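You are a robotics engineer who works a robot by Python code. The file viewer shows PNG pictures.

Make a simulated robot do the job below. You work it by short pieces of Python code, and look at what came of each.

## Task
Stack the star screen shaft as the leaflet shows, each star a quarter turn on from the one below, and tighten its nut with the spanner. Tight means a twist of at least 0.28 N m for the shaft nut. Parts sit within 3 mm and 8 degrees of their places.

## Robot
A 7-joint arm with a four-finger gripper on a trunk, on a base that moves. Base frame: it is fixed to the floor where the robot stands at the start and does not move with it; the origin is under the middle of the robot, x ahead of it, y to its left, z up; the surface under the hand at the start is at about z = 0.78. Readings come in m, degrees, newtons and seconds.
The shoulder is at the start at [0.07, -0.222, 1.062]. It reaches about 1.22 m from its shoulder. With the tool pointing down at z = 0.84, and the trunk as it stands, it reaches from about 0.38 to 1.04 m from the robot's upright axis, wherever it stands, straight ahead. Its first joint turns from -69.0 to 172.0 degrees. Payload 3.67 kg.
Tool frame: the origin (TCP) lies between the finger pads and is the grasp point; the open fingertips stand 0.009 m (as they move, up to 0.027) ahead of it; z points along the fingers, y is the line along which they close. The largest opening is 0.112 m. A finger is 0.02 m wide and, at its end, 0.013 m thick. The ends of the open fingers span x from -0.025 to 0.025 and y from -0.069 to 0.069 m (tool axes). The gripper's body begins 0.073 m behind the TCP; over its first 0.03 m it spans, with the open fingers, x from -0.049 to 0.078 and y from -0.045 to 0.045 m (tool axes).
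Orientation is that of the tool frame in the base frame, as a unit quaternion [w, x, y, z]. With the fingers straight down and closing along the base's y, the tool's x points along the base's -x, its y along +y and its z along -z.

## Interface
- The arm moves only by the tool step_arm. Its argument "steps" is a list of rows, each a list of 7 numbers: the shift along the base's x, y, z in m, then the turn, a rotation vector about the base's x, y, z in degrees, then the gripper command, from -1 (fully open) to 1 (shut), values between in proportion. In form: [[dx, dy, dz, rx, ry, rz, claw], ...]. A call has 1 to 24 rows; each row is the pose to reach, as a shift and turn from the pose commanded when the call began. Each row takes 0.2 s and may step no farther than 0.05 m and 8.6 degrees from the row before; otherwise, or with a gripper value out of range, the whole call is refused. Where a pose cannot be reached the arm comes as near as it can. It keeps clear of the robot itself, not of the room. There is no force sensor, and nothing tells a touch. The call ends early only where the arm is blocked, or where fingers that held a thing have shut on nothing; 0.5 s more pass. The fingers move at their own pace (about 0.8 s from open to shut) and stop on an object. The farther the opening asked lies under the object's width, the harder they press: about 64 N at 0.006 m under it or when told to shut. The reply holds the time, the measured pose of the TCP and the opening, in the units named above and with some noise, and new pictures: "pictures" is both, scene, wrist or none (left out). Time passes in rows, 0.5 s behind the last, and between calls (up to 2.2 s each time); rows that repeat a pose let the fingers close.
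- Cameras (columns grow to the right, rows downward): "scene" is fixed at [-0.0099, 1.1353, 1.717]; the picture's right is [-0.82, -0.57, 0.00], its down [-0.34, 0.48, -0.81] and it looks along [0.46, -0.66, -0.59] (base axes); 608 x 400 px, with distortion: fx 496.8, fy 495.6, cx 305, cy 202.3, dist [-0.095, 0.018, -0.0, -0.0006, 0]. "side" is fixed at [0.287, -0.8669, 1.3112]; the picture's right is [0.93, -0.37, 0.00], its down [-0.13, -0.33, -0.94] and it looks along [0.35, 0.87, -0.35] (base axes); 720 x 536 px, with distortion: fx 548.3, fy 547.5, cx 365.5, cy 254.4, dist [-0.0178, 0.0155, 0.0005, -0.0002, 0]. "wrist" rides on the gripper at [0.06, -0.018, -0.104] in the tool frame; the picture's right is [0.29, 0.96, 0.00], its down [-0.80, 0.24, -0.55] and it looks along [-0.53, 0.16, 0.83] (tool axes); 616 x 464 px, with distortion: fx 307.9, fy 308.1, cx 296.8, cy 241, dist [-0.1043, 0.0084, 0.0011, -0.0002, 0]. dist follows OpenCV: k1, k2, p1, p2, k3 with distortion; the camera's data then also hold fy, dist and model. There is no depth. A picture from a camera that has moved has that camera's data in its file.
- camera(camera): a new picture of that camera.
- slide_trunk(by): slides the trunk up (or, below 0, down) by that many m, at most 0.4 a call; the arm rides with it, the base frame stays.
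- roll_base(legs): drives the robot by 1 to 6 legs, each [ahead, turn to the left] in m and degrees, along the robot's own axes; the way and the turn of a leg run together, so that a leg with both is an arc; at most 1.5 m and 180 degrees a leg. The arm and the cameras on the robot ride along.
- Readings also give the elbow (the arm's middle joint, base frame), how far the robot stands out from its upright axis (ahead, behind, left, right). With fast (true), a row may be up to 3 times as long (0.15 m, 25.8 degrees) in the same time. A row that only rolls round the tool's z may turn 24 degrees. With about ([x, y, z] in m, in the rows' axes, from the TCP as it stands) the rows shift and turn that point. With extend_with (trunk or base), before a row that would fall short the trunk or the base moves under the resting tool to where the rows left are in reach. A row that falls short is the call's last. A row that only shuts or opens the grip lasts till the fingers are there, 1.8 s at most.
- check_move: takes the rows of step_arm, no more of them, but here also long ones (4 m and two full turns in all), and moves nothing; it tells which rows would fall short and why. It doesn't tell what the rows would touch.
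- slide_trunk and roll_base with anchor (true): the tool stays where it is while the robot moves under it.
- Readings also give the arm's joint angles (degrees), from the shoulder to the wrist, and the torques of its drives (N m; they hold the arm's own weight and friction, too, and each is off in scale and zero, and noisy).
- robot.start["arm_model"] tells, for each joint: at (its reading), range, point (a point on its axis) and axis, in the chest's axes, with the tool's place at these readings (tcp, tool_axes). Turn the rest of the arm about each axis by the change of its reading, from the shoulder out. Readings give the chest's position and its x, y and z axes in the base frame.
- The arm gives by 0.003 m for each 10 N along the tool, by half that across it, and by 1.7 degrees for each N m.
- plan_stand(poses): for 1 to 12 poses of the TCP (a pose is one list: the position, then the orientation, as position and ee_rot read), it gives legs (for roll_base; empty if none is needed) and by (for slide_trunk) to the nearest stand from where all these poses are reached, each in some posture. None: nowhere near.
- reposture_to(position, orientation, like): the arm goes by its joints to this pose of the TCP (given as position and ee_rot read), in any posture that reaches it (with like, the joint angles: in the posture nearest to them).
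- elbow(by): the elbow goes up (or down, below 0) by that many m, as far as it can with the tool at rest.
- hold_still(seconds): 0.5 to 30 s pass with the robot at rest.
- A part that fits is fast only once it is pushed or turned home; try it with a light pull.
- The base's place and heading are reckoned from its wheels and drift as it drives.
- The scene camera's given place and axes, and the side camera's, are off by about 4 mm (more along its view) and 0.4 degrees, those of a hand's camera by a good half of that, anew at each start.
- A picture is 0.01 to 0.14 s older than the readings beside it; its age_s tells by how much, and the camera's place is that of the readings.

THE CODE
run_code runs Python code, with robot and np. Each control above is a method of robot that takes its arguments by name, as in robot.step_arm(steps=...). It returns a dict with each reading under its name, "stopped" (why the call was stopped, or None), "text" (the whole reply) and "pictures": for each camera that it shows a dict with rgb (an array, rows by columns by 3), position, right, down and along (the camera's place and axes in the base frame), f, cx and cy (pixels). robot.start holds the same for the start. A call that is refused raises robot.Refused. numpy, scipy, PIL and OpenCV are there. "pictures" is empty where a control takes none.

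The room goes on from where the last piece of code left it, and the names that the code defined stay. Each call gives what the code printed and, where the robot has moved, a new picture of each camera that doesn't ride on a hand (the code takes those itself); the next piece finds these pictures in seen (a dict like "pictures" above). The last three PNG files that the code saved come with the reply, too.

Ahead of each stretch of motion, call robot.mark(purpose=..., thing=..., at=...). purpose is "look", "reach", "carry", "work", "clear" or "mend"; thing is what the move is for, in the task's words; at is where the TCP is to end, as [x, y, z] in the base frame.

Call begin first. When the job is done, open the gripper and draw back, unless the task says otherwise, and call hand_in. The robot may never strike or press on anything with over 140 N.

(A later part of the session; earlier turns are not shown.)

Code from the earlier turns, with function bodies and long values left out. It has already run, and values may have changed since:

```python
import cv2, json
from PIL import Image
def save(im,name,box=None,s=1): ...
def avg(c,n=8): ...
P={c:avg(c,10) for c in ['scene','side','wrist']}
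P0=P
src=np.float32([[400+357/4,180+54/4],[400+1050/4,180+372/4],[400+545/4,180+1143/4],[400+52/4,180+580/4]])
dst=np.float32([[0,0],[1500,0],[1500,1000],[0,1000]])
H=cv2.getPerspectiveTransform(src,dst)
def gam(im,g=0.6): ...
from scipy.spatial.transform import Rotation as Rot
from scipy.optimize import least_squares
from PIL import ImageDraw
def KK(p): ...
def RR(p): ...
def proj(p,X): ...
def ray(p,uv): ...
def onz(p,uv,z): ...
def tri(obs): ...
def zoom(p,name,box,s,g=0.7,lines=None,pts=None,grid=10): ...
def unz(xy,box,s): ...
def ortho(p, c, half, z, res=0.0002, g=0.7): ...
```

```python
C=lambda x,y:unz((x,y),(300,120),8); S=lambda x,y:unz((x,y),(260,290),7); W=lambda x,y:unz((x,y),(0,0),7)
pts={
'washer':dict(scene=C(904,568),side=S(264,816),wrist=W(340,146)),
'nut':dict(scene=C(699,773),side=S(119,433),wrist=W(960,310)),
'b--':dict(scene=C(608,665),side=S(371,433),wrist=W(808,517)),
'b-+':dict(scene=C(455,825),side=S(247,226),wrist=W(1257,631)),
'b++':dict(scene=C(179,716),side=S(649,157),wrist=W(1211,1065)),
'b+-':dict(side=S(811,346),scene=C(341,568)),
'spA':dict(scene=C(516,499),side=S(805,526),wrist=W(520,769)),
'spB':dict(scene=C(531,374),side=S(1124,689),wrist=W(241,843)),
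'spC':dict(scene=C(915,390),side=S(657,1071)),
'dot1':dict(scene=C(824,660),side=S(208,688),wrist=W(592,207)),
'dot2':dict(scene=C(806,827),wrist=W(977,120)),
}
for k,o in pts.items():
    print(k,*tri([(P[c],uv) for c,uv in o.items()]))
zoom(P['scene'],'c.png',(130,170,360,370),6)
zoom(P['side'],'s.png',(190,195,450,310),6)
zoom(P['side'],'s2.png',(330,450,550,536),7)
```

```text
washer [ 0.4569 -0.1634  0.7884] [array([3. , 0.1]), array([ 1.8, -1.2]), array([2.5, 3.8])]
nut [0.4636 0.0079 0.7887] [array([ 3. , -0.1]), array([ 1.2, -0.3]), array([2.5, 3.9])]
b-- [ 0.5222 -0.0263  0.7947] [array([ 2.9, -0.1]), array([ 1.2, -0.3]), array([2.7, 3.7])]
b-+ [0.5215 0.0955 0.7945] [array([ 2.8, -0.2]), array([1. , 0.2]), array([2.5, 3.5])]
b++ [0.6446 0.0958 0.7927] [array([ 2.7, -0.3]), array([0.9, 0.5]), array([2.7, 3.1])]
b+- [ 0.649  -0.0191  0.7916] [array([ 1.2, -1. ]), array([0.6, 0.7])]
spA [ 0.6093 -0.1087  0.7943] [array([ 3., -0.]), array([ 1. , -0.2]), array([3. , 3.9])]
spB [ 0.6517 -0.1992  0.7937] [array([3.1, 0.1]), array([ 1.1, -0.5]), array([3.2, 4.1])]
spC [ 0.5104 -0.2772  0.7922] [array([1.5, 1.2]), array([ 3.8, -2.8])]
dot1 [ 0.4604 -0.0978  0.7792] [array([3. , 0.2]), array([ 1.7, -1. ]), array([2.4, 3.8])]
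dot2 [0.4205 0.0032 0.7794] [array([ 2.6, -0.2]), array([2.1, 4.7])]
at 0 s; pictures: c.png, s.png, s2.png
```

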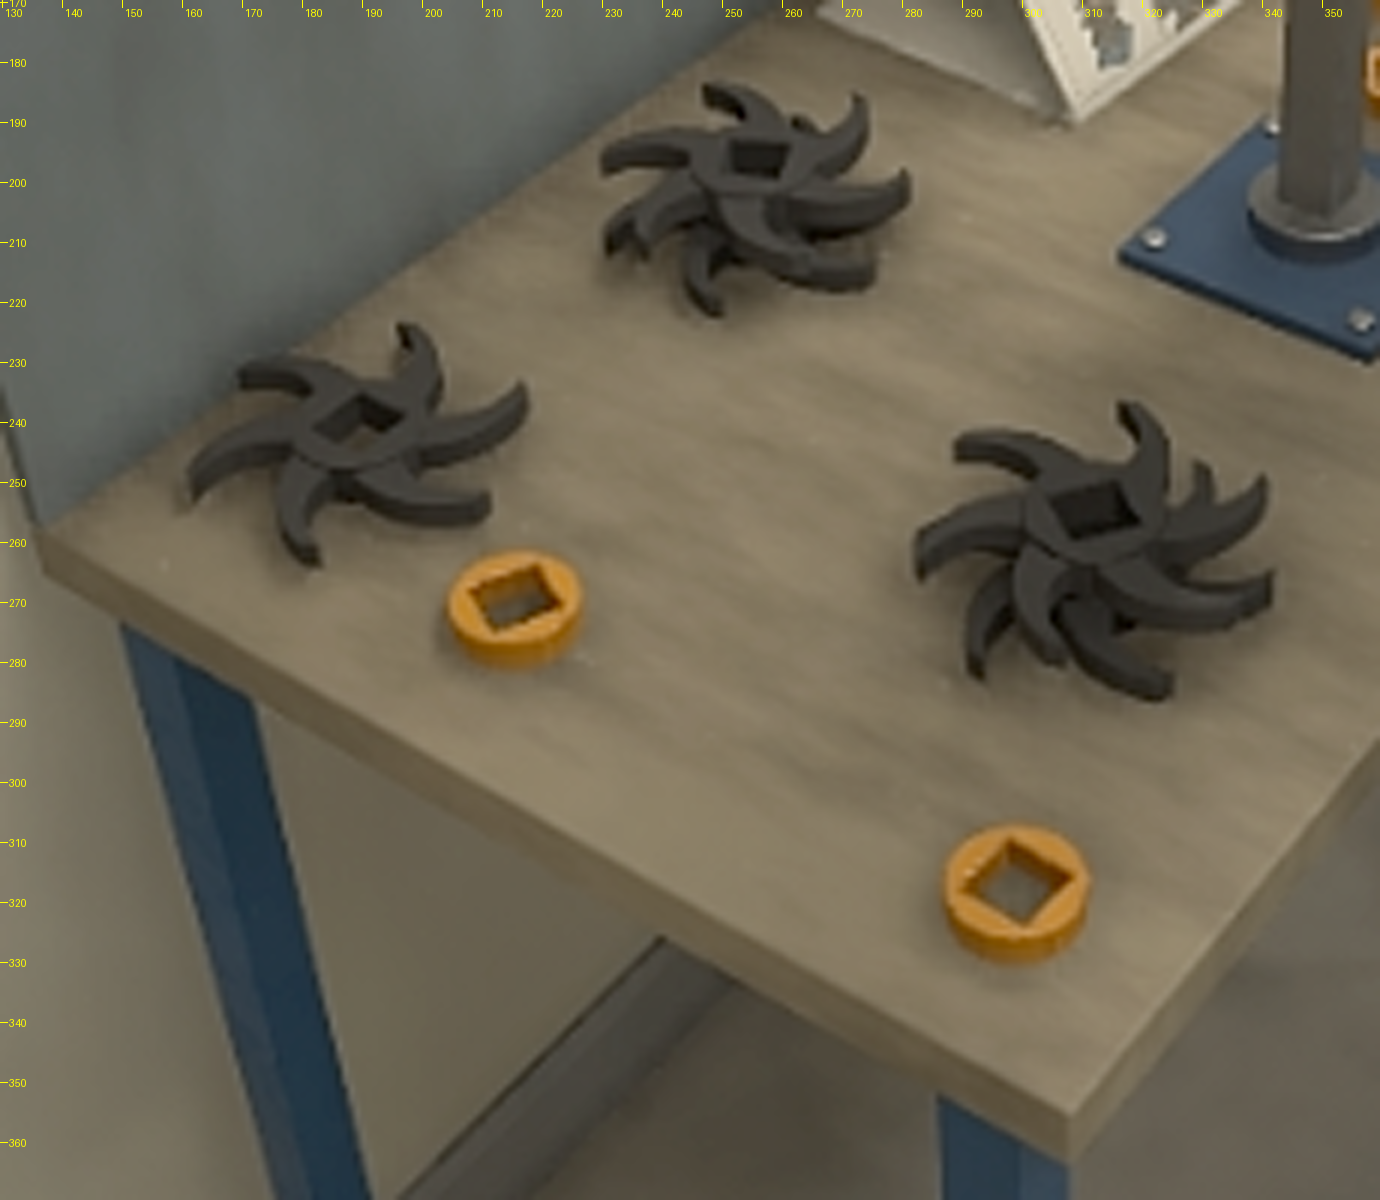

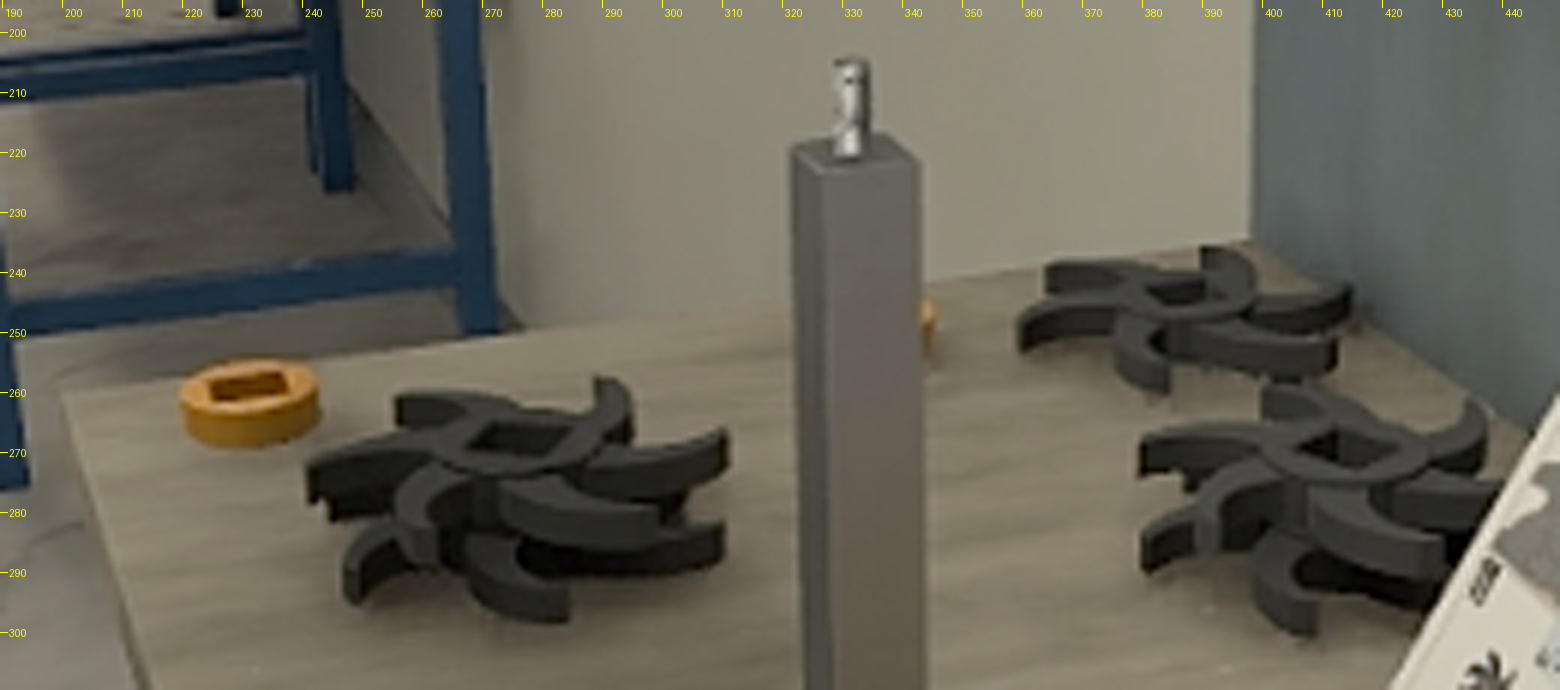

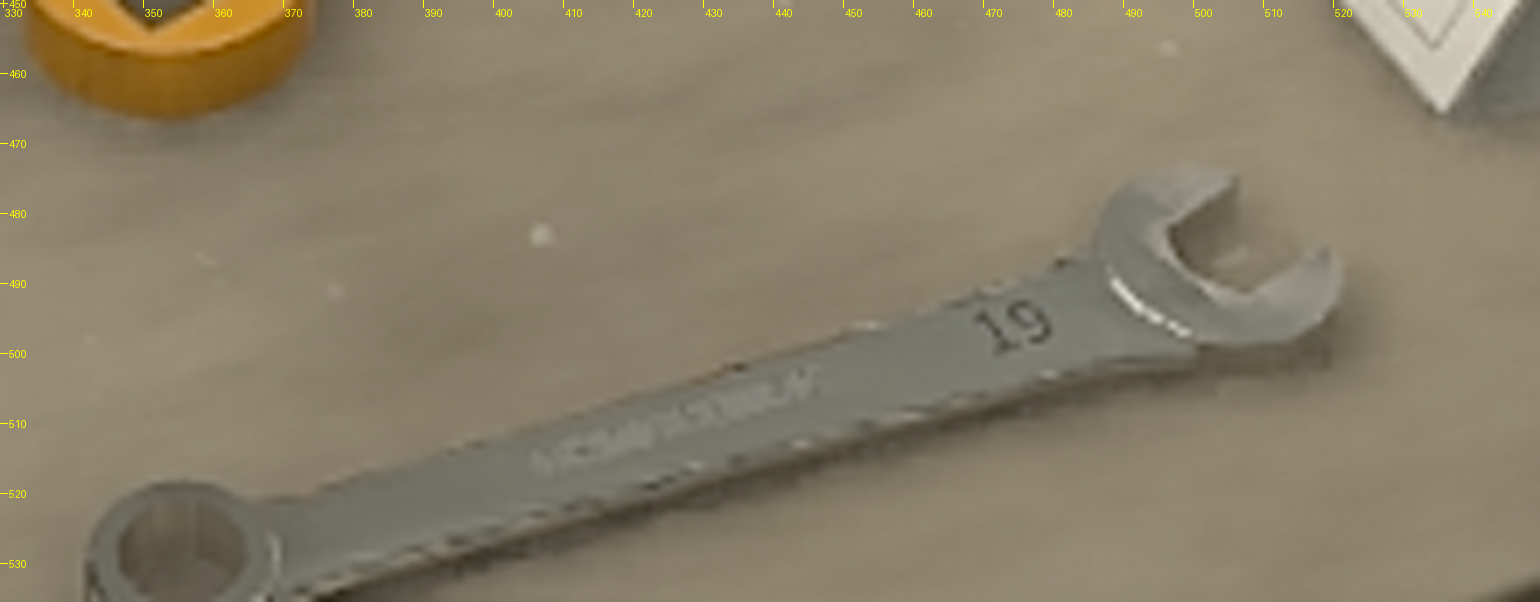

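```python
ps=[robot.camera(camera='wrist') for _ in range(6)]
print(ps[0].keys())
for q in ps: q=q['pictures']['wrist']; print(q['position'],q['along'],q['right'])
C2=lambda x,y:unz((x,y),(130,170),6); S2=lambda x,y:unz((x,y),(190,195),6); W2=lambda x,y:unz((x,y),(150,70),5); S3=lambda x,y:unz((x,y),(330,450),7)
pts.update({
'spD':dict(scene=C2(1017,881),side=S2(249,385),wrist=W2(1217,240)),
'spE':dict(scene=C2(515,598),wrist=W2(937,824)),
'st1':dict(scene=C2(1094,509),side=S2(516,438),wrist=W2(714,317)),
'st3':dict(scene=C2(757,159),side=S2(1345,448),wrist=W2(262,876)),
'st5':dict(scene=C2(358,420),side=S2(1182,292),wrist=W2(760,1033)),
'tc1':dict(scene=C2(1070,1114),side=S2(60,396),wrist=unz((877,182),(0,0),2)),
'tc2':dict(scene=C2(41,532),side=S2(1250,240),wrist=W2(921,1175)),
'ring':dict(scene=C(1128,303),side=S3(182,551)),
'lf1':dict(scene=C(75,566),side=S(1069,243)),
'lf2':dict(scene=C(602,163),side=S3(1441,116)),
'top':dict(scene=C(426,193),side=S2(855,153)),
'stud':dict(scene=C(428,122),side=S2(851,63)),
'dot3':dict(scene=C(707,309),side=S(1269,1112)),
'pc-+':dict(scene=C(464,871),side=S(196,229),wrist=W(1327,597)),
'pc--':dict(scene=C(651,671),side=S(338,487),wrist=W(772,455)),
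'pc++':dict(scene=C(130,733),side=S(680,143),wrist=W(1266,1113)),
})
pts['b+-']['scene']=C(345,568)
def adj(p,d):
    q=dict(p); M=Rot.from_rotvec(d[3:]).as_matrix()@RR(p).T
    q['position']=p['position']+d[:3]; q['right'],q['down'],q['along']=M.T; return q
names=list(pts); X0=np.array([tri([(P[c],uv) for c,uv in pts[k].items()])[0] for k in names])
cams=['scene','side','wrist']
def res(x):
    Q={c:adj(P[c],x[6*i:6*i+6]) for i,c in enumerate(cams)}; X=x[18:].reshape(-1,3); r=[]
    for k,Xk in zip(names,X):
        for c,uv in pts[k].items(): r+=list((proj(Q[c],Xk)-uv)/0.3)
    for i,f in enumerate([1,1,.6]): r+=list(x[6*i:6*i+3]/(0.004*f))+list(x[6*i+3:6*i+6]/np.radians(0.4*f))
    return np.array(r)
s=least_squares(res,np.r_[np.zeros(18),X0.ravel()],loss='soft_l1',f_scale=2)
Q={c:adj(P[c],s.x[6*i:6*i+6]) for i,c in enumerate(cams)}
for i in range(3): print(cams[i],s.x[6*i:6*i+3],np.degrees(s.x[6*i+3:6*i+6]))
XX={}
for k,o in pts.items():
    t=tri([(Q[c],uv) for c,uv in o.items()]); XX[k]=t[0]; print(k,*t)
ims=[np.hstack([ortho(Q[c],XX[k],0.09,XX[k][2],0.0004) for c in cams]) for k in ['st1','st3','st5']]
save(np.vstack(ims),'o.png')
```

```text
dict_keys(['stopped', 'text', 'taken', 'pictures'])
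[0.389  0.2768 1.3996] [ 0.5301  0.1608 -0.8326] [-0.2886  0.9574  0.0011]
[0.389  0.2768 1.3996] [ 0.5301  0.1608 -0.8326] [-0.2886  0.9574  0.0011]
[0.389  0.2768 1.3996] [ 0.5301  0.1608 -0.8326] [-0.2886  0.9574  0.0011]
[0.389  0.2768 1.3996] [ 0.5301  0.1608 -0.8326] [-0.2886  0.9574  0.0011]
[0.389  0.2768 1.3996] [ 0.5301  0.1608 -0.8326] [-0.2886  0.9574  0.0011]
[0.389  0.2768 1.3996] [ 0.5301  0.1608 -0.8326] [-0.2886  0.9574  0.0011]
scene [-0.0016 -0.0018  0.0013] [-0.0593 -0.1624 -0.783 ]
side [-0.0001 -0.0002 -0.0023] [-0.0487 -0.1082  0.2125]
wrist [0.0006 0.0007 0.0003] [-0.2462  0.1128  0.0025]
washer [ 0.4503 -0.171   0.7899] [array([-0.1, -0.1]), array([-0. ,  0.1]), array([-0. , -0.2])]
nut [0.4576 0.001  0.79  ] [array([ 0.1, -0. ]), array([0., 0.]), array([0.1, 0.1])]
b-- [ 0.5158 -0.0334  0.7965] [array([-0.,  0.]), array([ 0., -0.]), array([-0. , -0.1])]
b-+ [0.5156 0.0888 0.7965] [array([ 0.1, -0. ]), array([ 0.2, -0. ]), array([ 0.1, -0.1])]
b++ [0.6376 0.0889 0.7961] [array([0.1, 0. ]), array([ 0.2, -0.1]), array([ 0.1, -0.1])]
b+- [ 0.6372 -0.0338  0.7964] [array([-0.4,  0.3]), array([-0.2, -0.2])]
spA [ 0.6021 -0.1159  0.7972] [array([0., 0.]), array([-0.1,  0. ]), array([-0. ,  0.1])]
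spB [ 0.6438 -0.2064  0.7973] [array([0.1, 0.1]), array([-0.1, -0. ]), array([-0. ,  0.3])]
spC [ 0.4989 -0.2893  0.7976] [array([0., 0.]), array([ 0., -0.])]
dot1 [ 0.4541 -0.1051  0.7806] [array([-0. ,  0.1]), array([ 0.1, -0.1]), array([-0.1, -0.1])]
dot2 [ 0.4134 -0.0034  0.7802] [array([ 0.1, -0. ]), array([0. , 0.1])]
spD [0.4499 0.4842 0.7978] [array([-0.1,  0. ]), array([-0.2, -0. ]), array([-0.2,  0.1])]
spE [0.7272 0.4751 0.797 ] [array([0.1, 0.1]), array([-0. ,  0.1])]
st1 [0.5284 0.3095 0.8277] [array([0.2, 0.1]), array([-0.1,  0. ]), array([-0. ,  0.4])]
st3 [0.8233 0.1825 0.8277] [array([-0.2, -0.3]), array([-0.1,  0.1]), array([ 0.1, -0.3])]
st5 [0.8653 0.4322 0.8041] [array([0.2, 0.2]), array([ 0.2, -0.1]), array([0.1, 0.1])]
tc1 [0.377  0.5534 0.7779] [array([0.1, 0.1]), array([ 0.2, -0.1]), array([ 0. , -0.1])]
tc2 [0.957  0.556  0.7789] [array([-0.1, -0.1]), array([ 0.1, -0.1]), array([ 0.1, -0.3])]
ring [ 0.4519 -0.4217  0.7926] [array([-0.1, -0. ]), array([-0.2,  0.1])]
lf1 [0.7377 0.0131 0.785 ] [array([-0.1, -0.1]), array([-0.2,  0.2])]
lf2 [ 0.7142 -0.4097  0.787 ] [array([0.2, 0.2]), array([ 0.6, -0.6])]
top [0.5772 0.028  1.0186] [array([-0.1, -0.1]), array([-0.2,  0.2])]
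stud [0.5773 0.0285 1.0468] [array([0.1, 0.1]), array([ 0.1, -0.1])]
dot3 [ 0.6165 -0.3264  0.7803] [array([0., 0.]), array([ 0.1, -0.1])]
pc-+ [0.5036 0.1037 0.7902] [array([-0.1, -0.1]), array([-0.1,  0.1]), array([-0. , -0.1])]
pc-- [ 0.5032 -0.0467  0.7909] [array([-0.1, -0.1]), array([ 0.1, -0. ]), array([ 0.1, -0.3])]
pc++ [0.6513 0.1036 0.7908] [array([-0.1,  0.1]), array([-0.5,  0.1]), array([-0.4,  0.4])]
at 0 s; pictures: o.png
```

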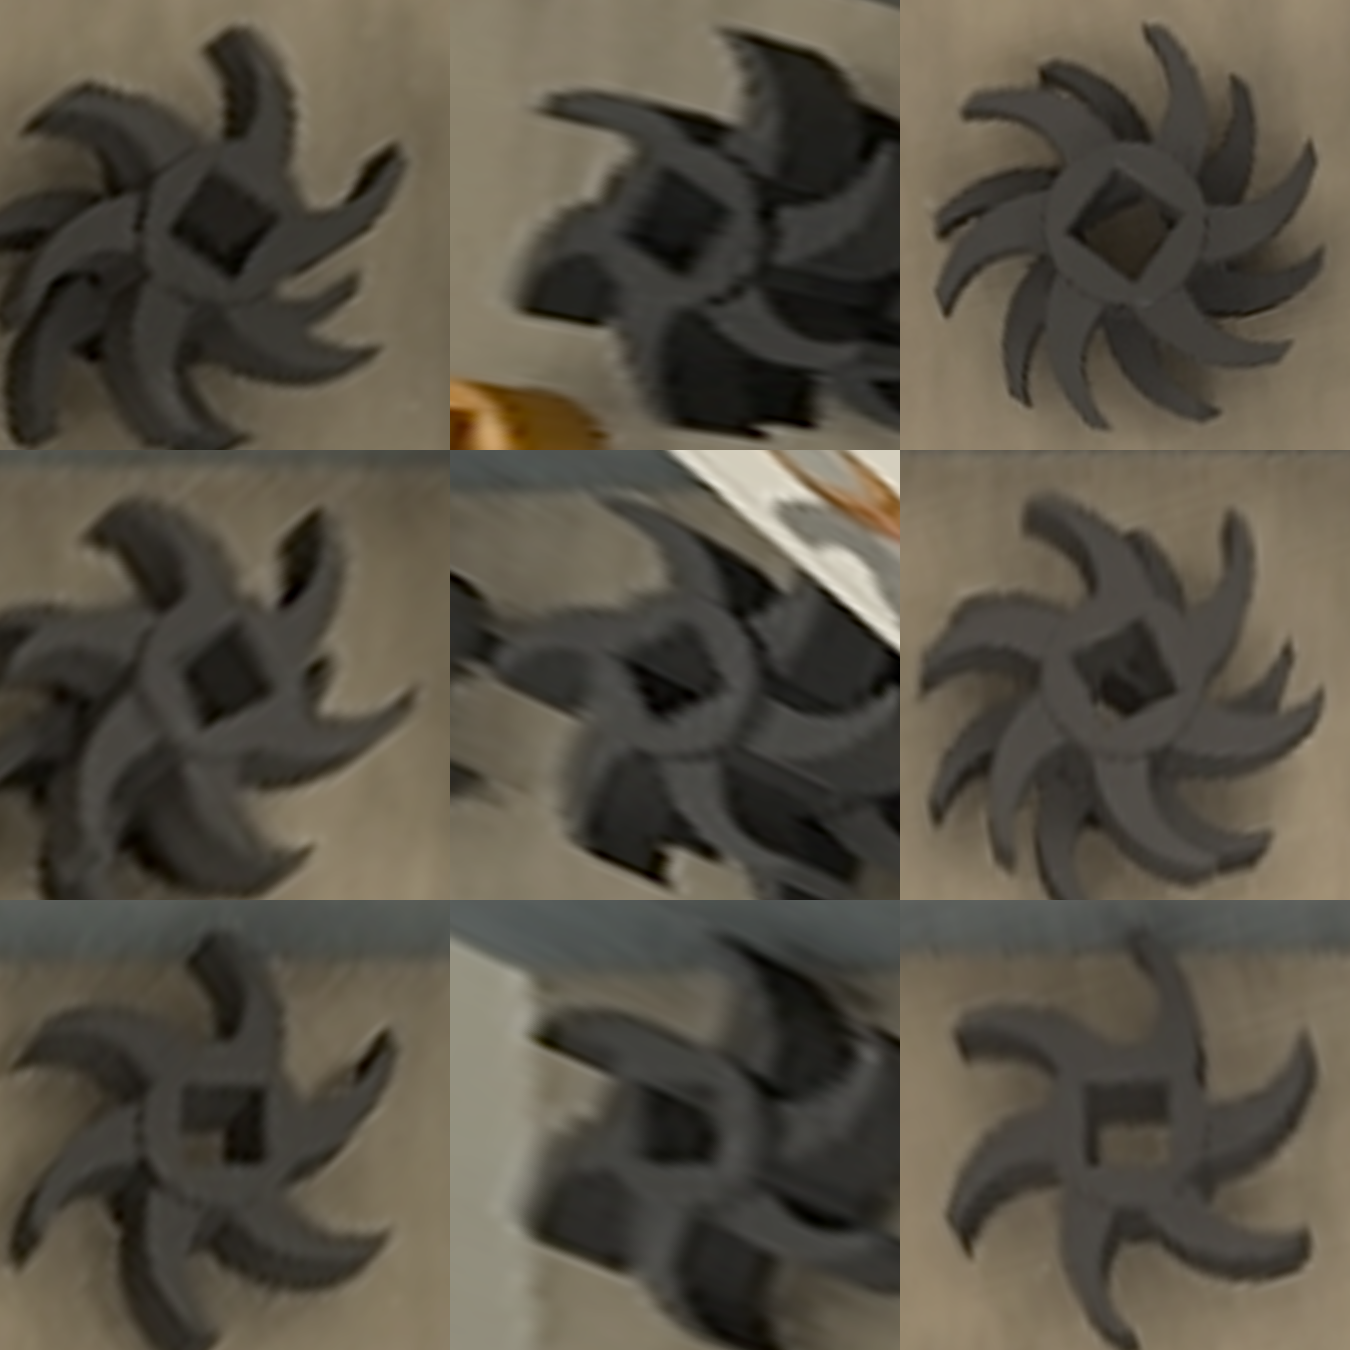

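```python
r1=np.hstack([ortho(Q[c],XX[k],0.04,0.7975,0.0002) for k,c in [('spA','side'),('spB','side'),('spC','side')]])
r2=np.hstack([ortho(Q[c],XX[k],0.04,XX[k][2],0.0002) for k,c in [('spD','wrist'),('spE','wrist'),('nut','wrist')]])
r3=np.hstack([ortho(Q[c],XX[k],0.04,XX[k][2],0.0002) for k,c in [('washer','wrist'),('top','side'),('top','scene')]])
save(np.vstack([r1,r2,r3]),'o.png')
save(ortho(Q['wrist'],XX['st1'],0.09,0.826,0.00015,g=0.5),'o2.png')
save(ortho(Q['side'],[0.56,-0.43],0.14,0.788,0.0002)[:,400:1000],'o3.png')
```

```text
at 0 s; pictures: o.png, o2.png, o3.png
```

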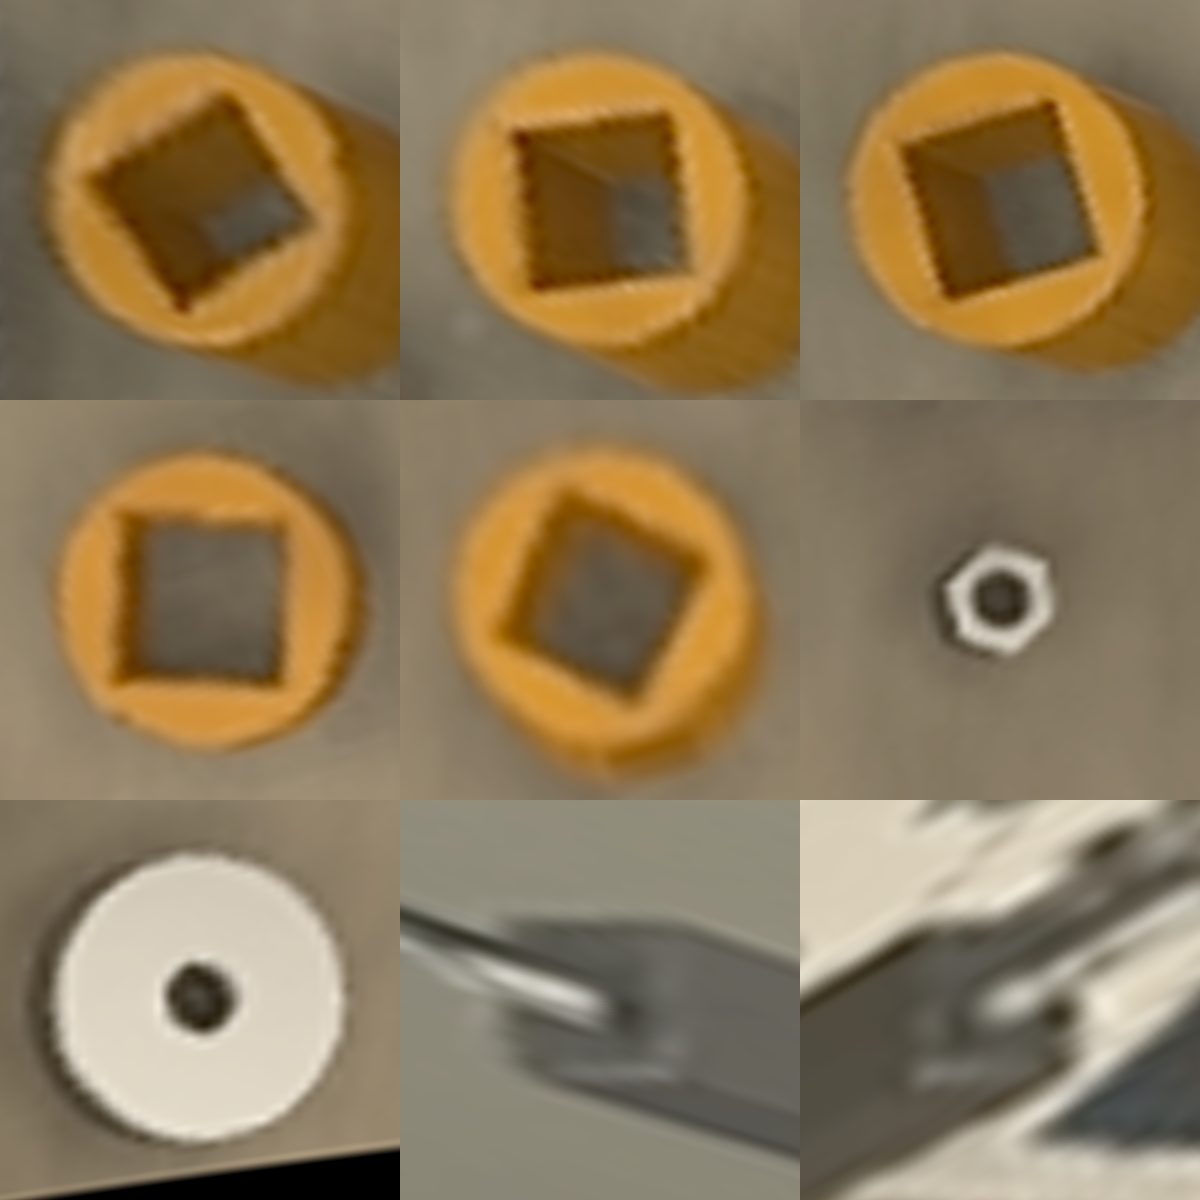

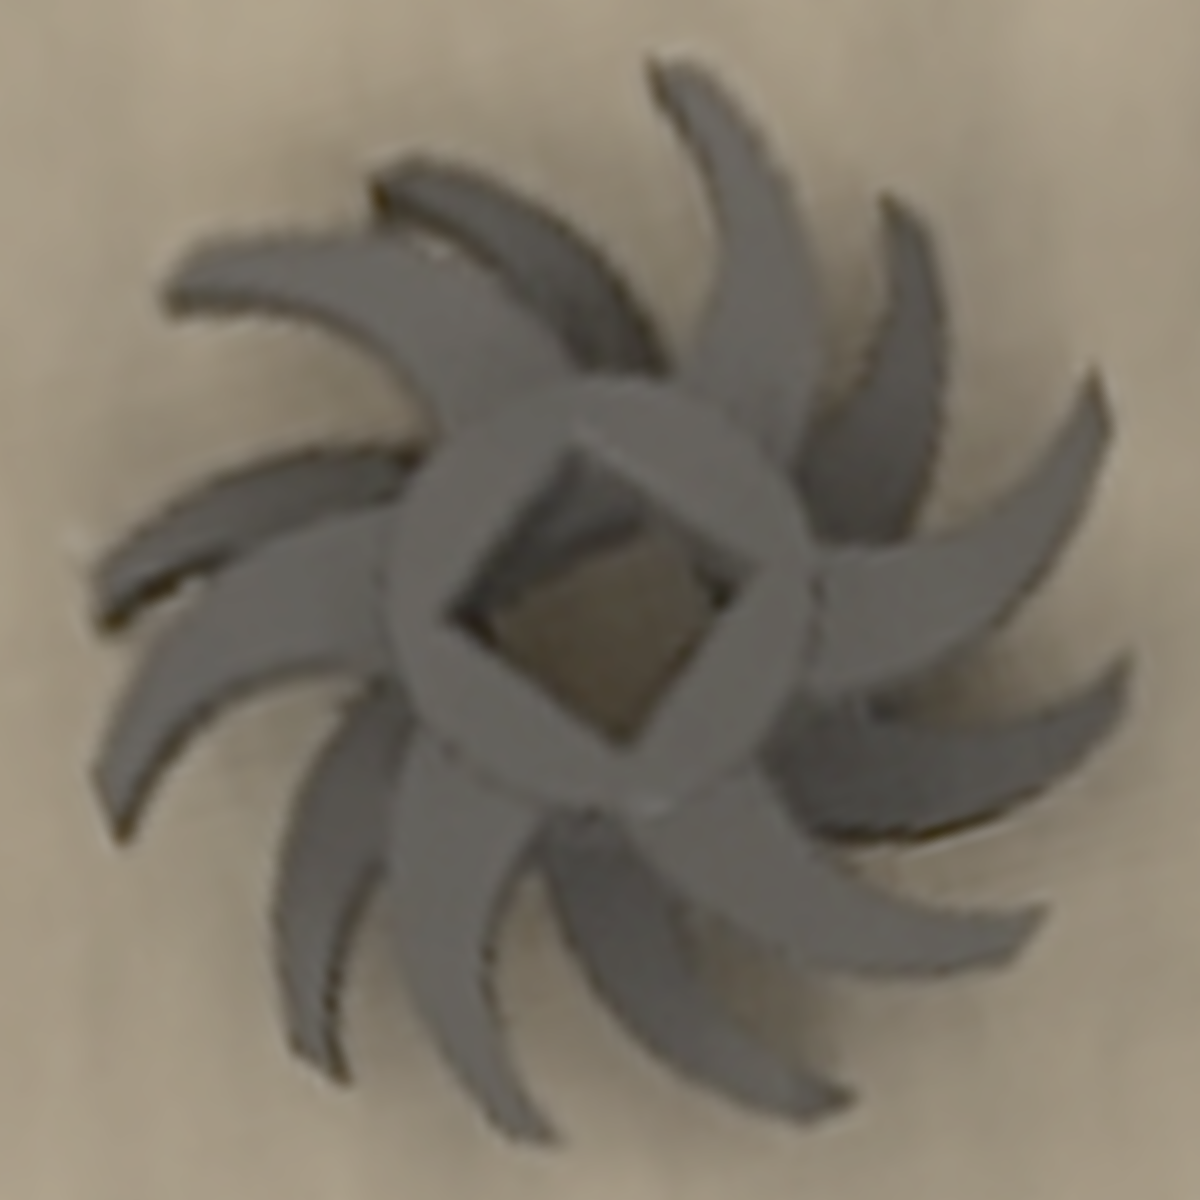

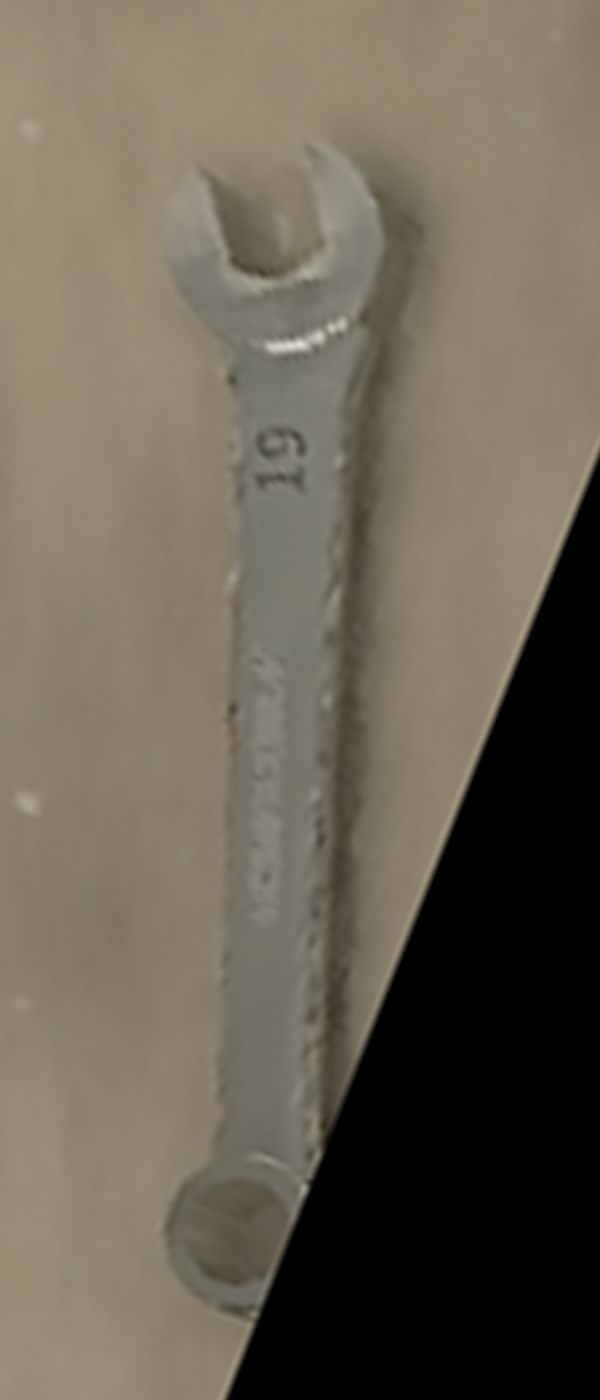

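```python
from scipy.ndimage import map_coordinates, gaussian_filter1d
from scipy.spatial.transform import Slerp
R0=np.diag([-1.,1,-1])
def Rz(a): return Rot.from_euler('z',a,degrees=True).as_matrix()
def Rpsi(a): return Rz(a)@R0
def q2R(q): return Rot.from_quat([q[1],q[2],q[3],q[0]]).as_matrix()
def R2q(R): q=Rot.from_matrix(R).as_quat(); return [q[3],q[0],q[1],q[2]]
def psi_of(R): M=R@R0.T; return np.degrees(np.arctan2(M[1,0]-M[0,1],M[0,0]+M[1,1]))
t0=np.array(robot.start['position'])
def box(t,R,x,y,z): return [[t+R@np.array(v) for v in [(x[0],y[0],zz),(x[1],y[0],zz),(x[1],y[1],zz),(x[0],y[1],zz),(x[0],y[0],zz)]] for zz in z]
L=box(t0,R0,(-.049,.078),(-.045,.045),(-.073,-.103))+box(t0,R0,(-.025,.025),(-.069,.069),(.009,))+[[t0,t0+[0,0,.221]]]
zoom(Q['scene'],'c.png',(290,0,440,130),8,g=0.5,lines=L)
print(robot.check_move(steps=[[.127,-.268,-.195,0,0,-57,-.5],[.152,-.412,-.25,0,0,-57,-.5],[.152,-.412,-.49,0,0,-57,-.5]]))
print(R0.T@(P['wrist']['position']-t0), RR(P['wrist'])@R0)
```

```text
{'stopped': None, 'text': 'every row is in reach', 'every row is in reach': '', 'pictures': {}}
[ 0.0607 -0.0191 -0.1044] [[ 0.2886  0.9574 -0.0011]
 [-0.7973  0.2397 -0.5539]
 [-0.5301  0.1608  0.8326]]
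at 0 s; pictures: scene, side, c.png
```

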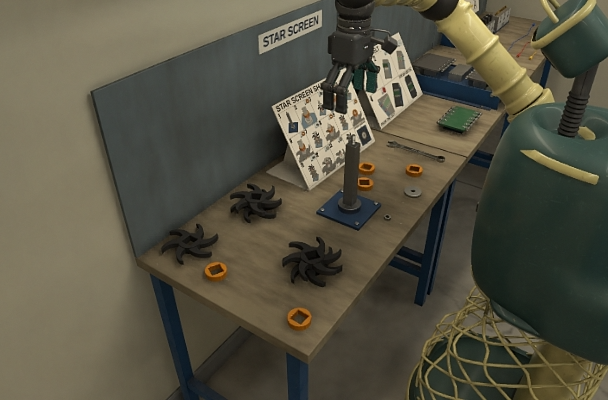

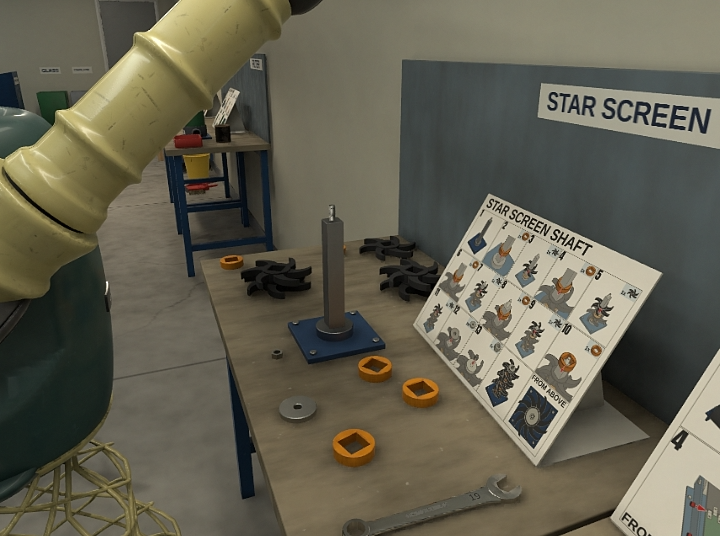

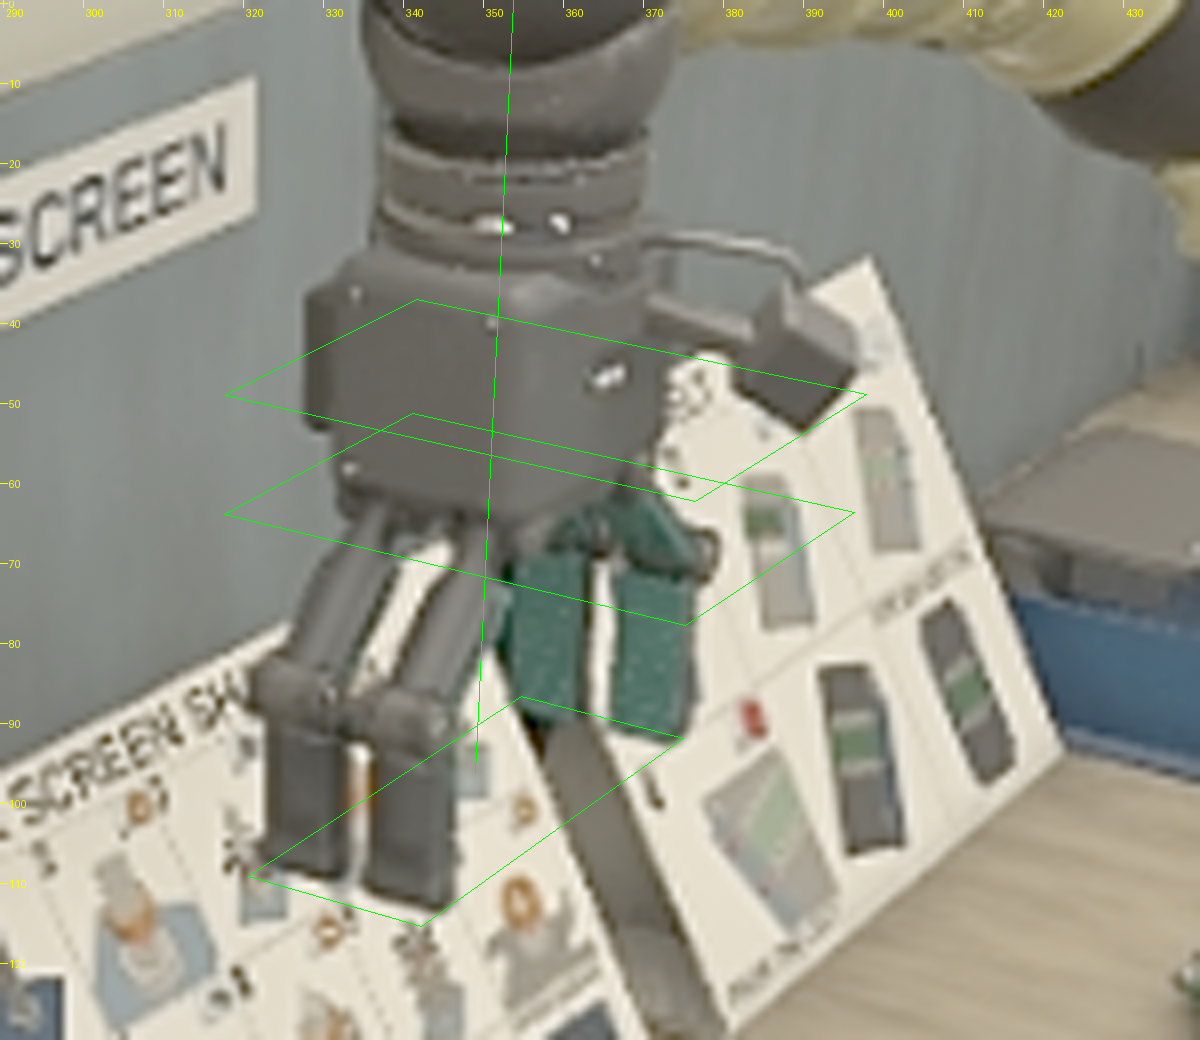

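```python
CMD={'t':np.array([0.4497,0.2959,1.2952]),'R':R0.copy(),'w':0.112}
LOG=[]; LAST=robot.start
def claw(w): return float(np.clip(1-w/0.056,-1,1))
def rows_of(poses,t=None,R=None):
    t=CMD['t'] if t is None else t; R=CMD['R'] if R is None else R
    out=[];prev=np.zeros(3)
    for p,Rm,w in poses:
        rv=Rot.from_matrix(Rm@R.T).as_rotvec(); a=np.linalg.norm(rv)
        if a>1e-6:
            alt=rv/a*(a-2*np.pi)
            if np.linalg.norm(alt-prev)<np.linalg.norm(rv-prev): rv=alt
        prev=rv
        out.append([float(v) for v in np.r_[p-t,np.degrees(rv)]]+[claw(w)])
    return out
def rep(r):
    Rm=q2R(r['ee_rot'])
    print('t=%.1f'%r['clock'],'pos',r['position'],'err mm',np.round((np.array(r['position'])-CMD['t'])*1e3,1),'psi %.2f'%psi_of(Rm),'rerr',np.round(np.degrees(Rot.from_matrix(Rm@CMD['R'].T).as_rotvec()),2),'w',r['gripper_width'],'stop',r['stopped'])
    print('   q',r['joint angles'],'tau',r['joint torques'],'chest',r['chest position'],'elbow',r['elbow'])
def run(poses,quiet=False,**kw):
    global LAST
    for i in range(0,len(poses),24):
        ch=poses[i:i+24]
        r=robot.step_arm(steps=rows_of(ch),**kw); LAST=r
        CMD.update(t=np.array(ch[-1][0],float),R=ch[-1][1].copy(),w=ch[-1][2]); LOG.append((dict(CMD),r))
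        if not quiet or r['stopped']: rep(r)
        if r['stopped']: print(r['text']); raise RuntimeError('stopped')
    return r
def path(wps,blend=0.04,vmax=0.046,amax=0.016,vend=None,rmax=8.3,start=None):
    # wps: (pos, psi or R, opening); corners are rounded; rows follow a smooth speed profile
    s0=start or CMD
    T=[s0['t']];Rs=[s0['R']];Ws=[s0['w']]
    for p,a,w in wps:
        T.append(np.array(p,float)); Rs.append(Rs[-1] if a is None else (Rpsi(a) if np.ndim(a)==0 else a)); Ws.append(Ws[-1] if w is None else w)
    T=np.array(T); n=len(T)-1; sl=Slerp(np.arange(n+1),Rot.from_matrix(np.array(Rs)))
    u=np.linspace(0,n,400*n+1); X=np.stack([np.interp(u,np.arange(n+1),T[:,k]) for k in range(3)],1)
    Ls=np.linalg.norm(np.diff(T,axis=0),axis=1)+1e-9
    bl=[blend]*n if np.ndim(blend)==0 else blend
    for i in range(1,n):
        a=min(bl[i-1]/Ls[i-1],.49); b=min(bl[i-1]/Ls[i],.49); m=(u>i-a)&(u<i+b)
        if a+b==0: continue
        s=np.where(u[m]<i,.5*(u[m]-i+a)/a,.5+.5*(u[m]-i)/b)[:,None]
        A=T[i]+(T[i-1]-T[i])*a; B=T[i]+(T[i+1]-T[i])*b
        X[m]=(1-s)**2*A+2*s*(1-s)*T[i]+s*s*B
    Ru=sl(u); da=np.degrees((Ru[1:]*Ru[:-1].inv()).magnitude())
    ds=np.maximum(np.linalg.norm(np.diff(X,axis=0),axis=1),da/rmax*vmax)+1e-9; Sx=np.r_[0,np.cumsum(ds)]; Lt=Sx[-1]
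    sg=np.linspace(0,Lt,2001); sm=(sg[1:]+sg[:-1])/2
    v=np.minimum(np.minimum(vmax,np.sqrt(2*amax*sm)),np.sqrt(2*(vend or amax)*(Lt-sm)))
    tt=np.r_[0,np.cumsum(np.diff(sg)/v)]; N=int(np.ceil(tt[-1]))
    uu=np.clip(np.interp(np.interp(np.linspace(0,tt[-1],N+1)[1:],tt,sg),Sx,u),0,n); uu[-1]=n
    return [(np.array([np.interp(q,u,X[:,k]) for k in range(3)]),sl(q).as_matrix(),float(np.interp(q,np.arange(n+1),Ws))) for q in uu]
def go(wps,**kw):
    ps=path(wps,**kw); print(len(ps),'rows'); return run(ps)
V={}
def snap(name,cs=('wrist',),n=4):
    v={c:avg(c,n) for c in cs}; v['t']=np.array(LAST['position']); v['R']=q2R(LAST['ee_rot']); v['w']=LAST['gripper_width']; v['cmd']=dict(CMD); V[name]=v
    return v
V['0']=dict(P0,t=t0,R=R0,w=0.1119,cmd=dict(CMD))
robot.mark(purpose='reach',thing='first spacer',at=[0.602,-0.116,0.805])
go([([0.577,0.028,1.10],-57,0.095)])
v=snap('1',('wrist','side','scene'))
print(v['R'].T@(v['wrist']['position']-v['t']), RR(v['wrist'])@v['R'])
save(gam(v['wrist'],0.7),'w.png',s=2)
```

```text
11 rows
t=2.8 pos [0.577, 0.0285, 1.1011] err mm [0.  0.5 1.1] psi -56.97 rerr [0.16 0.05 0.03] w 0.0959 stop None
   q [125.4, 28.5, 80.5, 111.6, 121.8, 86.7, -43.5] tau [55.78, 1.48, 17.86, -6.97, 0.11, 0.46, -0.03] chest [-0.0003, -0.0008, 1.061] elbow [0.4622, -0.4381, 1.333]
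[ 0.0606 -0.018  -0.1039] [[ 0.2893  0.9572  0.0033]
 [-0.7956  0.2424 -0.5552]
 [-0.5323  0.158   0.8317]]
at 3 s; pictures: scene, side, w.png
```

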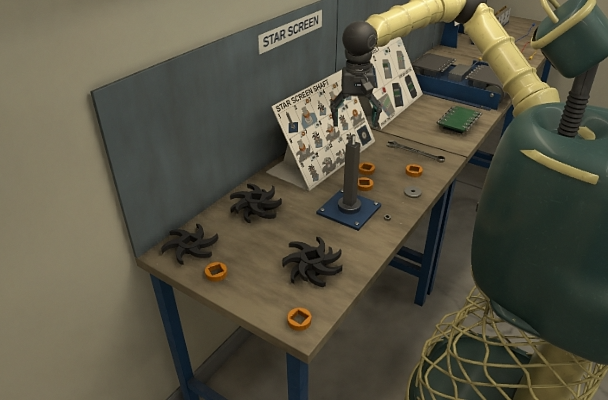

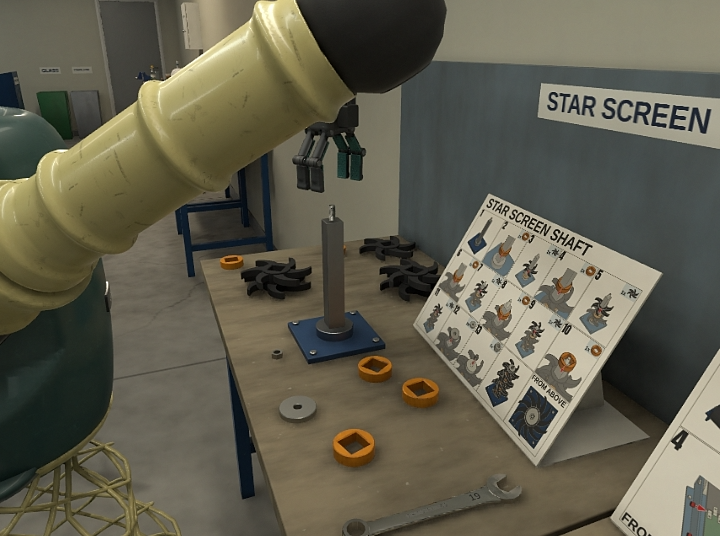

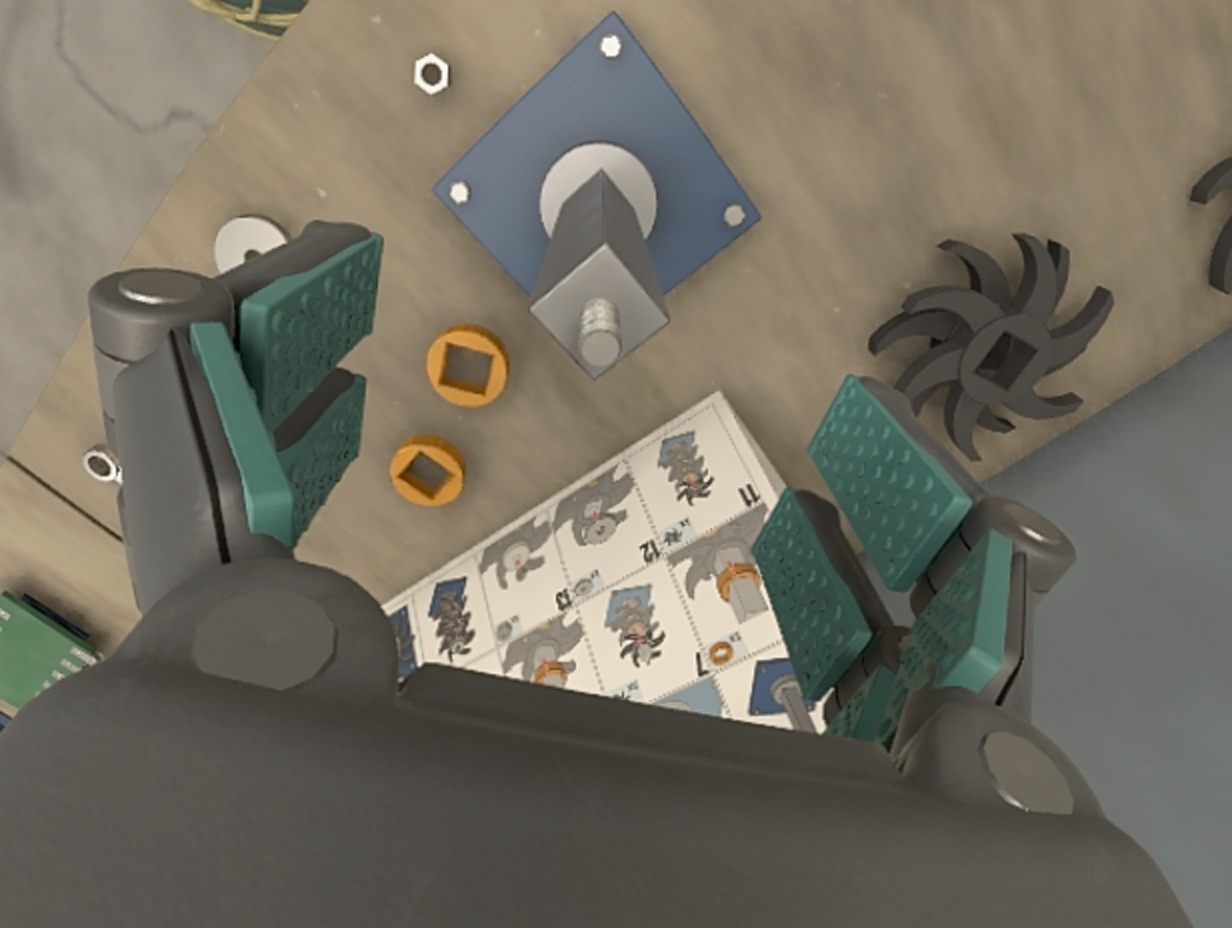

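```python
def edges(p,X,N,rng=3,pol=0,ch=None,T=None):
    # X points, N outward normals (horizontal unless T given); pol=+1: brighter outside
    im=p['rgb'].astype(float); im=im.mean(2) if ch is None else im@np.array(ch,float)
    if T is None: T=np.cross([0,0,1.],N)
    u=proj(p,X); t=proj(p,X+1e-4*T)-u; t/=np.linalg.norm(t,axis=1)[:,None]
    n=np.c_[t[:,1],-t[:,0]]; n*=np.sign(((proj(p,X+1e-4*N)-u)*n).sum(1))[:,None]
    s=np.arange(-rng-1,rng+1.01,0.1); pr=0
    for o in(-.7,0,.7):
        q=u[:,None]+s[None,:,None]*n[:,None]+o*t[:,None]
        pr=pr+map_coordinates(im,[q[...,1],q[...,0]],order=3,mode='nearest')/3
    g=gaussian_filter1d(pr,4,axis=1,order=1)*10
    pol=np.broadcast_to(pol,len(X))[:,None]; g=np.where(pol==0,np.abs(g),g*pol)
    g[:,np.abs(s)>rng+.01]=-1e9; k=g.argmax(1); mag=g.max(1)
    ok=(np.abs(s[k])<rng-.05)&(u[:,0]>2)&(u[:,1]>2)&(u[:,0]<im.shape[1]-3)&(u[:,1]<im.shape[0]-3)
    return u+s[k][:,None]*n,n,mag*ok
def circ(r,n=48,z=0):
    a=np.linspace(0,2*np.pi,n,endpoint=False); N=np.c_[np.cos(a),np.sin(a),0*a]; return N*r+[0,0,z],N
def poly(af,k=4,n=10,f=.75,z=0):
    X=[];N=[]
    for i in range(k):
        a=2*np.pi*i/k; nn=np.array([np.cos(a),np.sin(a),0]); tt=np.array([-nn[1],nn[0],0])
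        for s in np.linspace(-f,f,n): X.append(af/2*(nn+tt*s*np.tan(np.pi/k))+[0,0,z]); N.append(nn)
    return np.array(X),np.array(N)
def fit(ps,model,x0,rngs=(4,2.5,1.5),ch=None,minmag=2,prior=None):
    # model(x)-> X,N,pol
    if isinstance(ps,dict): ps=[ps]
    x=np.array(x0,float); xi=x.copy()
    for rng in rngs:
        X,N,pol=model(x); E=[edges(p,X,N,rng,pol,ch) for p in ps]
        def f(x):
            X=model(x)[0]
            r=[((proj(p,X)-u)*n).sum(1)[m>minmag] for p,(u,n,m) in zip(ps,E)]
            if prior is not None: r.append((x-xi)/np.array(prior)*.3)
            return np.concatenate(r)
        s=least_squares(f,x,loss='cauchy',f_scale=max(.3,rng/5),x_scale='jac'); x=s.x
    return x,(len(s.fun),round(float(np.median(np.abs(s.fun))),2))
def place(X,N,c,a): return X@Rz(a).T+c,N@Rz(a).T
def m_sp(z):
    def m(x):
        a,b=poly(x[3]); c,d=circ(x[4]); X,N=place(np.r_[a,c],np.r_[b,d],[x[0],x[1],z],x[2]); return X,N,np.r_[np.ones(len(a)),-np.ones(len(c))]
    return m
SPY=dict(spA=33,spB=7,spC=17,spD=-2,spE=-27)
for k in SPY:
    for nm,p in [('side',Q['side']),('scene',Q['scene']),('w0',Q['wrist']),('w1',v['wrist'])]:
        if (k,nm) in[('spC','w0'),('spC','w1'),('spD','w1'),('spE','w1'),('spE','side')]: continue
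        print(k,nm,*fit(p,m_sp(0.7975),[XX[k][0],XX[k][1],SPY[k],.033,.03],ch=[1,0,0],rngs=(3,2,1.5)))
zoom(v['wrist'],'w.png',(180,0,400,200),6,pts=list(XX.values()))
save(np.rot90(v['wrist']['rgb'][190:375,190:420],2).copy(),'l.png',s=6)
```

```text
spA side [ 0.6021 -0.1161 33.4944  0.0327  0.0289] (88, 0.13)
spA scene [ 0.6028 -0.1161 32.8712  0.0325  0.0291] (81, 0.07)
spA w0 [ 0.6023 -0.116  31.671   0.0331  0.0288] (88, 0.1)
spA w1 [ 0.6024 -0.1136 33.0084  0.0339  0.0288] (88, 0.16)
spB side [ 0.6435 -0.2065  6.7739  0.0328  0.0288] (88, 0.1)
spB scene [ 0.6439 -0.2066  4.6949  0.0337  0.0287] (88, 0.1)
spB w0 [ 0.6437 -0.2061  8.1374  0.0331  0.029 ] (88, 0.1)
spB w1 [ 0.644  -0.2041  6.9206  0.0333  0.0291] (88, 0.18)
spC side [ 0.4988 -0.289  16.7165  0.033   0.0291] (88, 0.11)
spC scene [ 0.4988 -0.2895 14.2498  0.0326  0.0282] (88, 0.12)
spD side [0.4496 0.4837 0.228  0.0323 0.029 ] (88, 0.11)
spD scene [ 0.4499  0.4841 -2.7689  0.0332  0.0288] (88, 0.1)
spD w0 [ 0.4498  0.4837 -3.0645  0.0336  0.0287] (88, 0.11)
spE scene [  0.7277   0.4753 -26.1334   0.0333   0.0288] (88, 0.1)
spE w0 [  0.7275   0.4747 -25.7637   0.0335   0.0288] (88, 0.1)
at 3 s; pictures: w.png, l.png
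```

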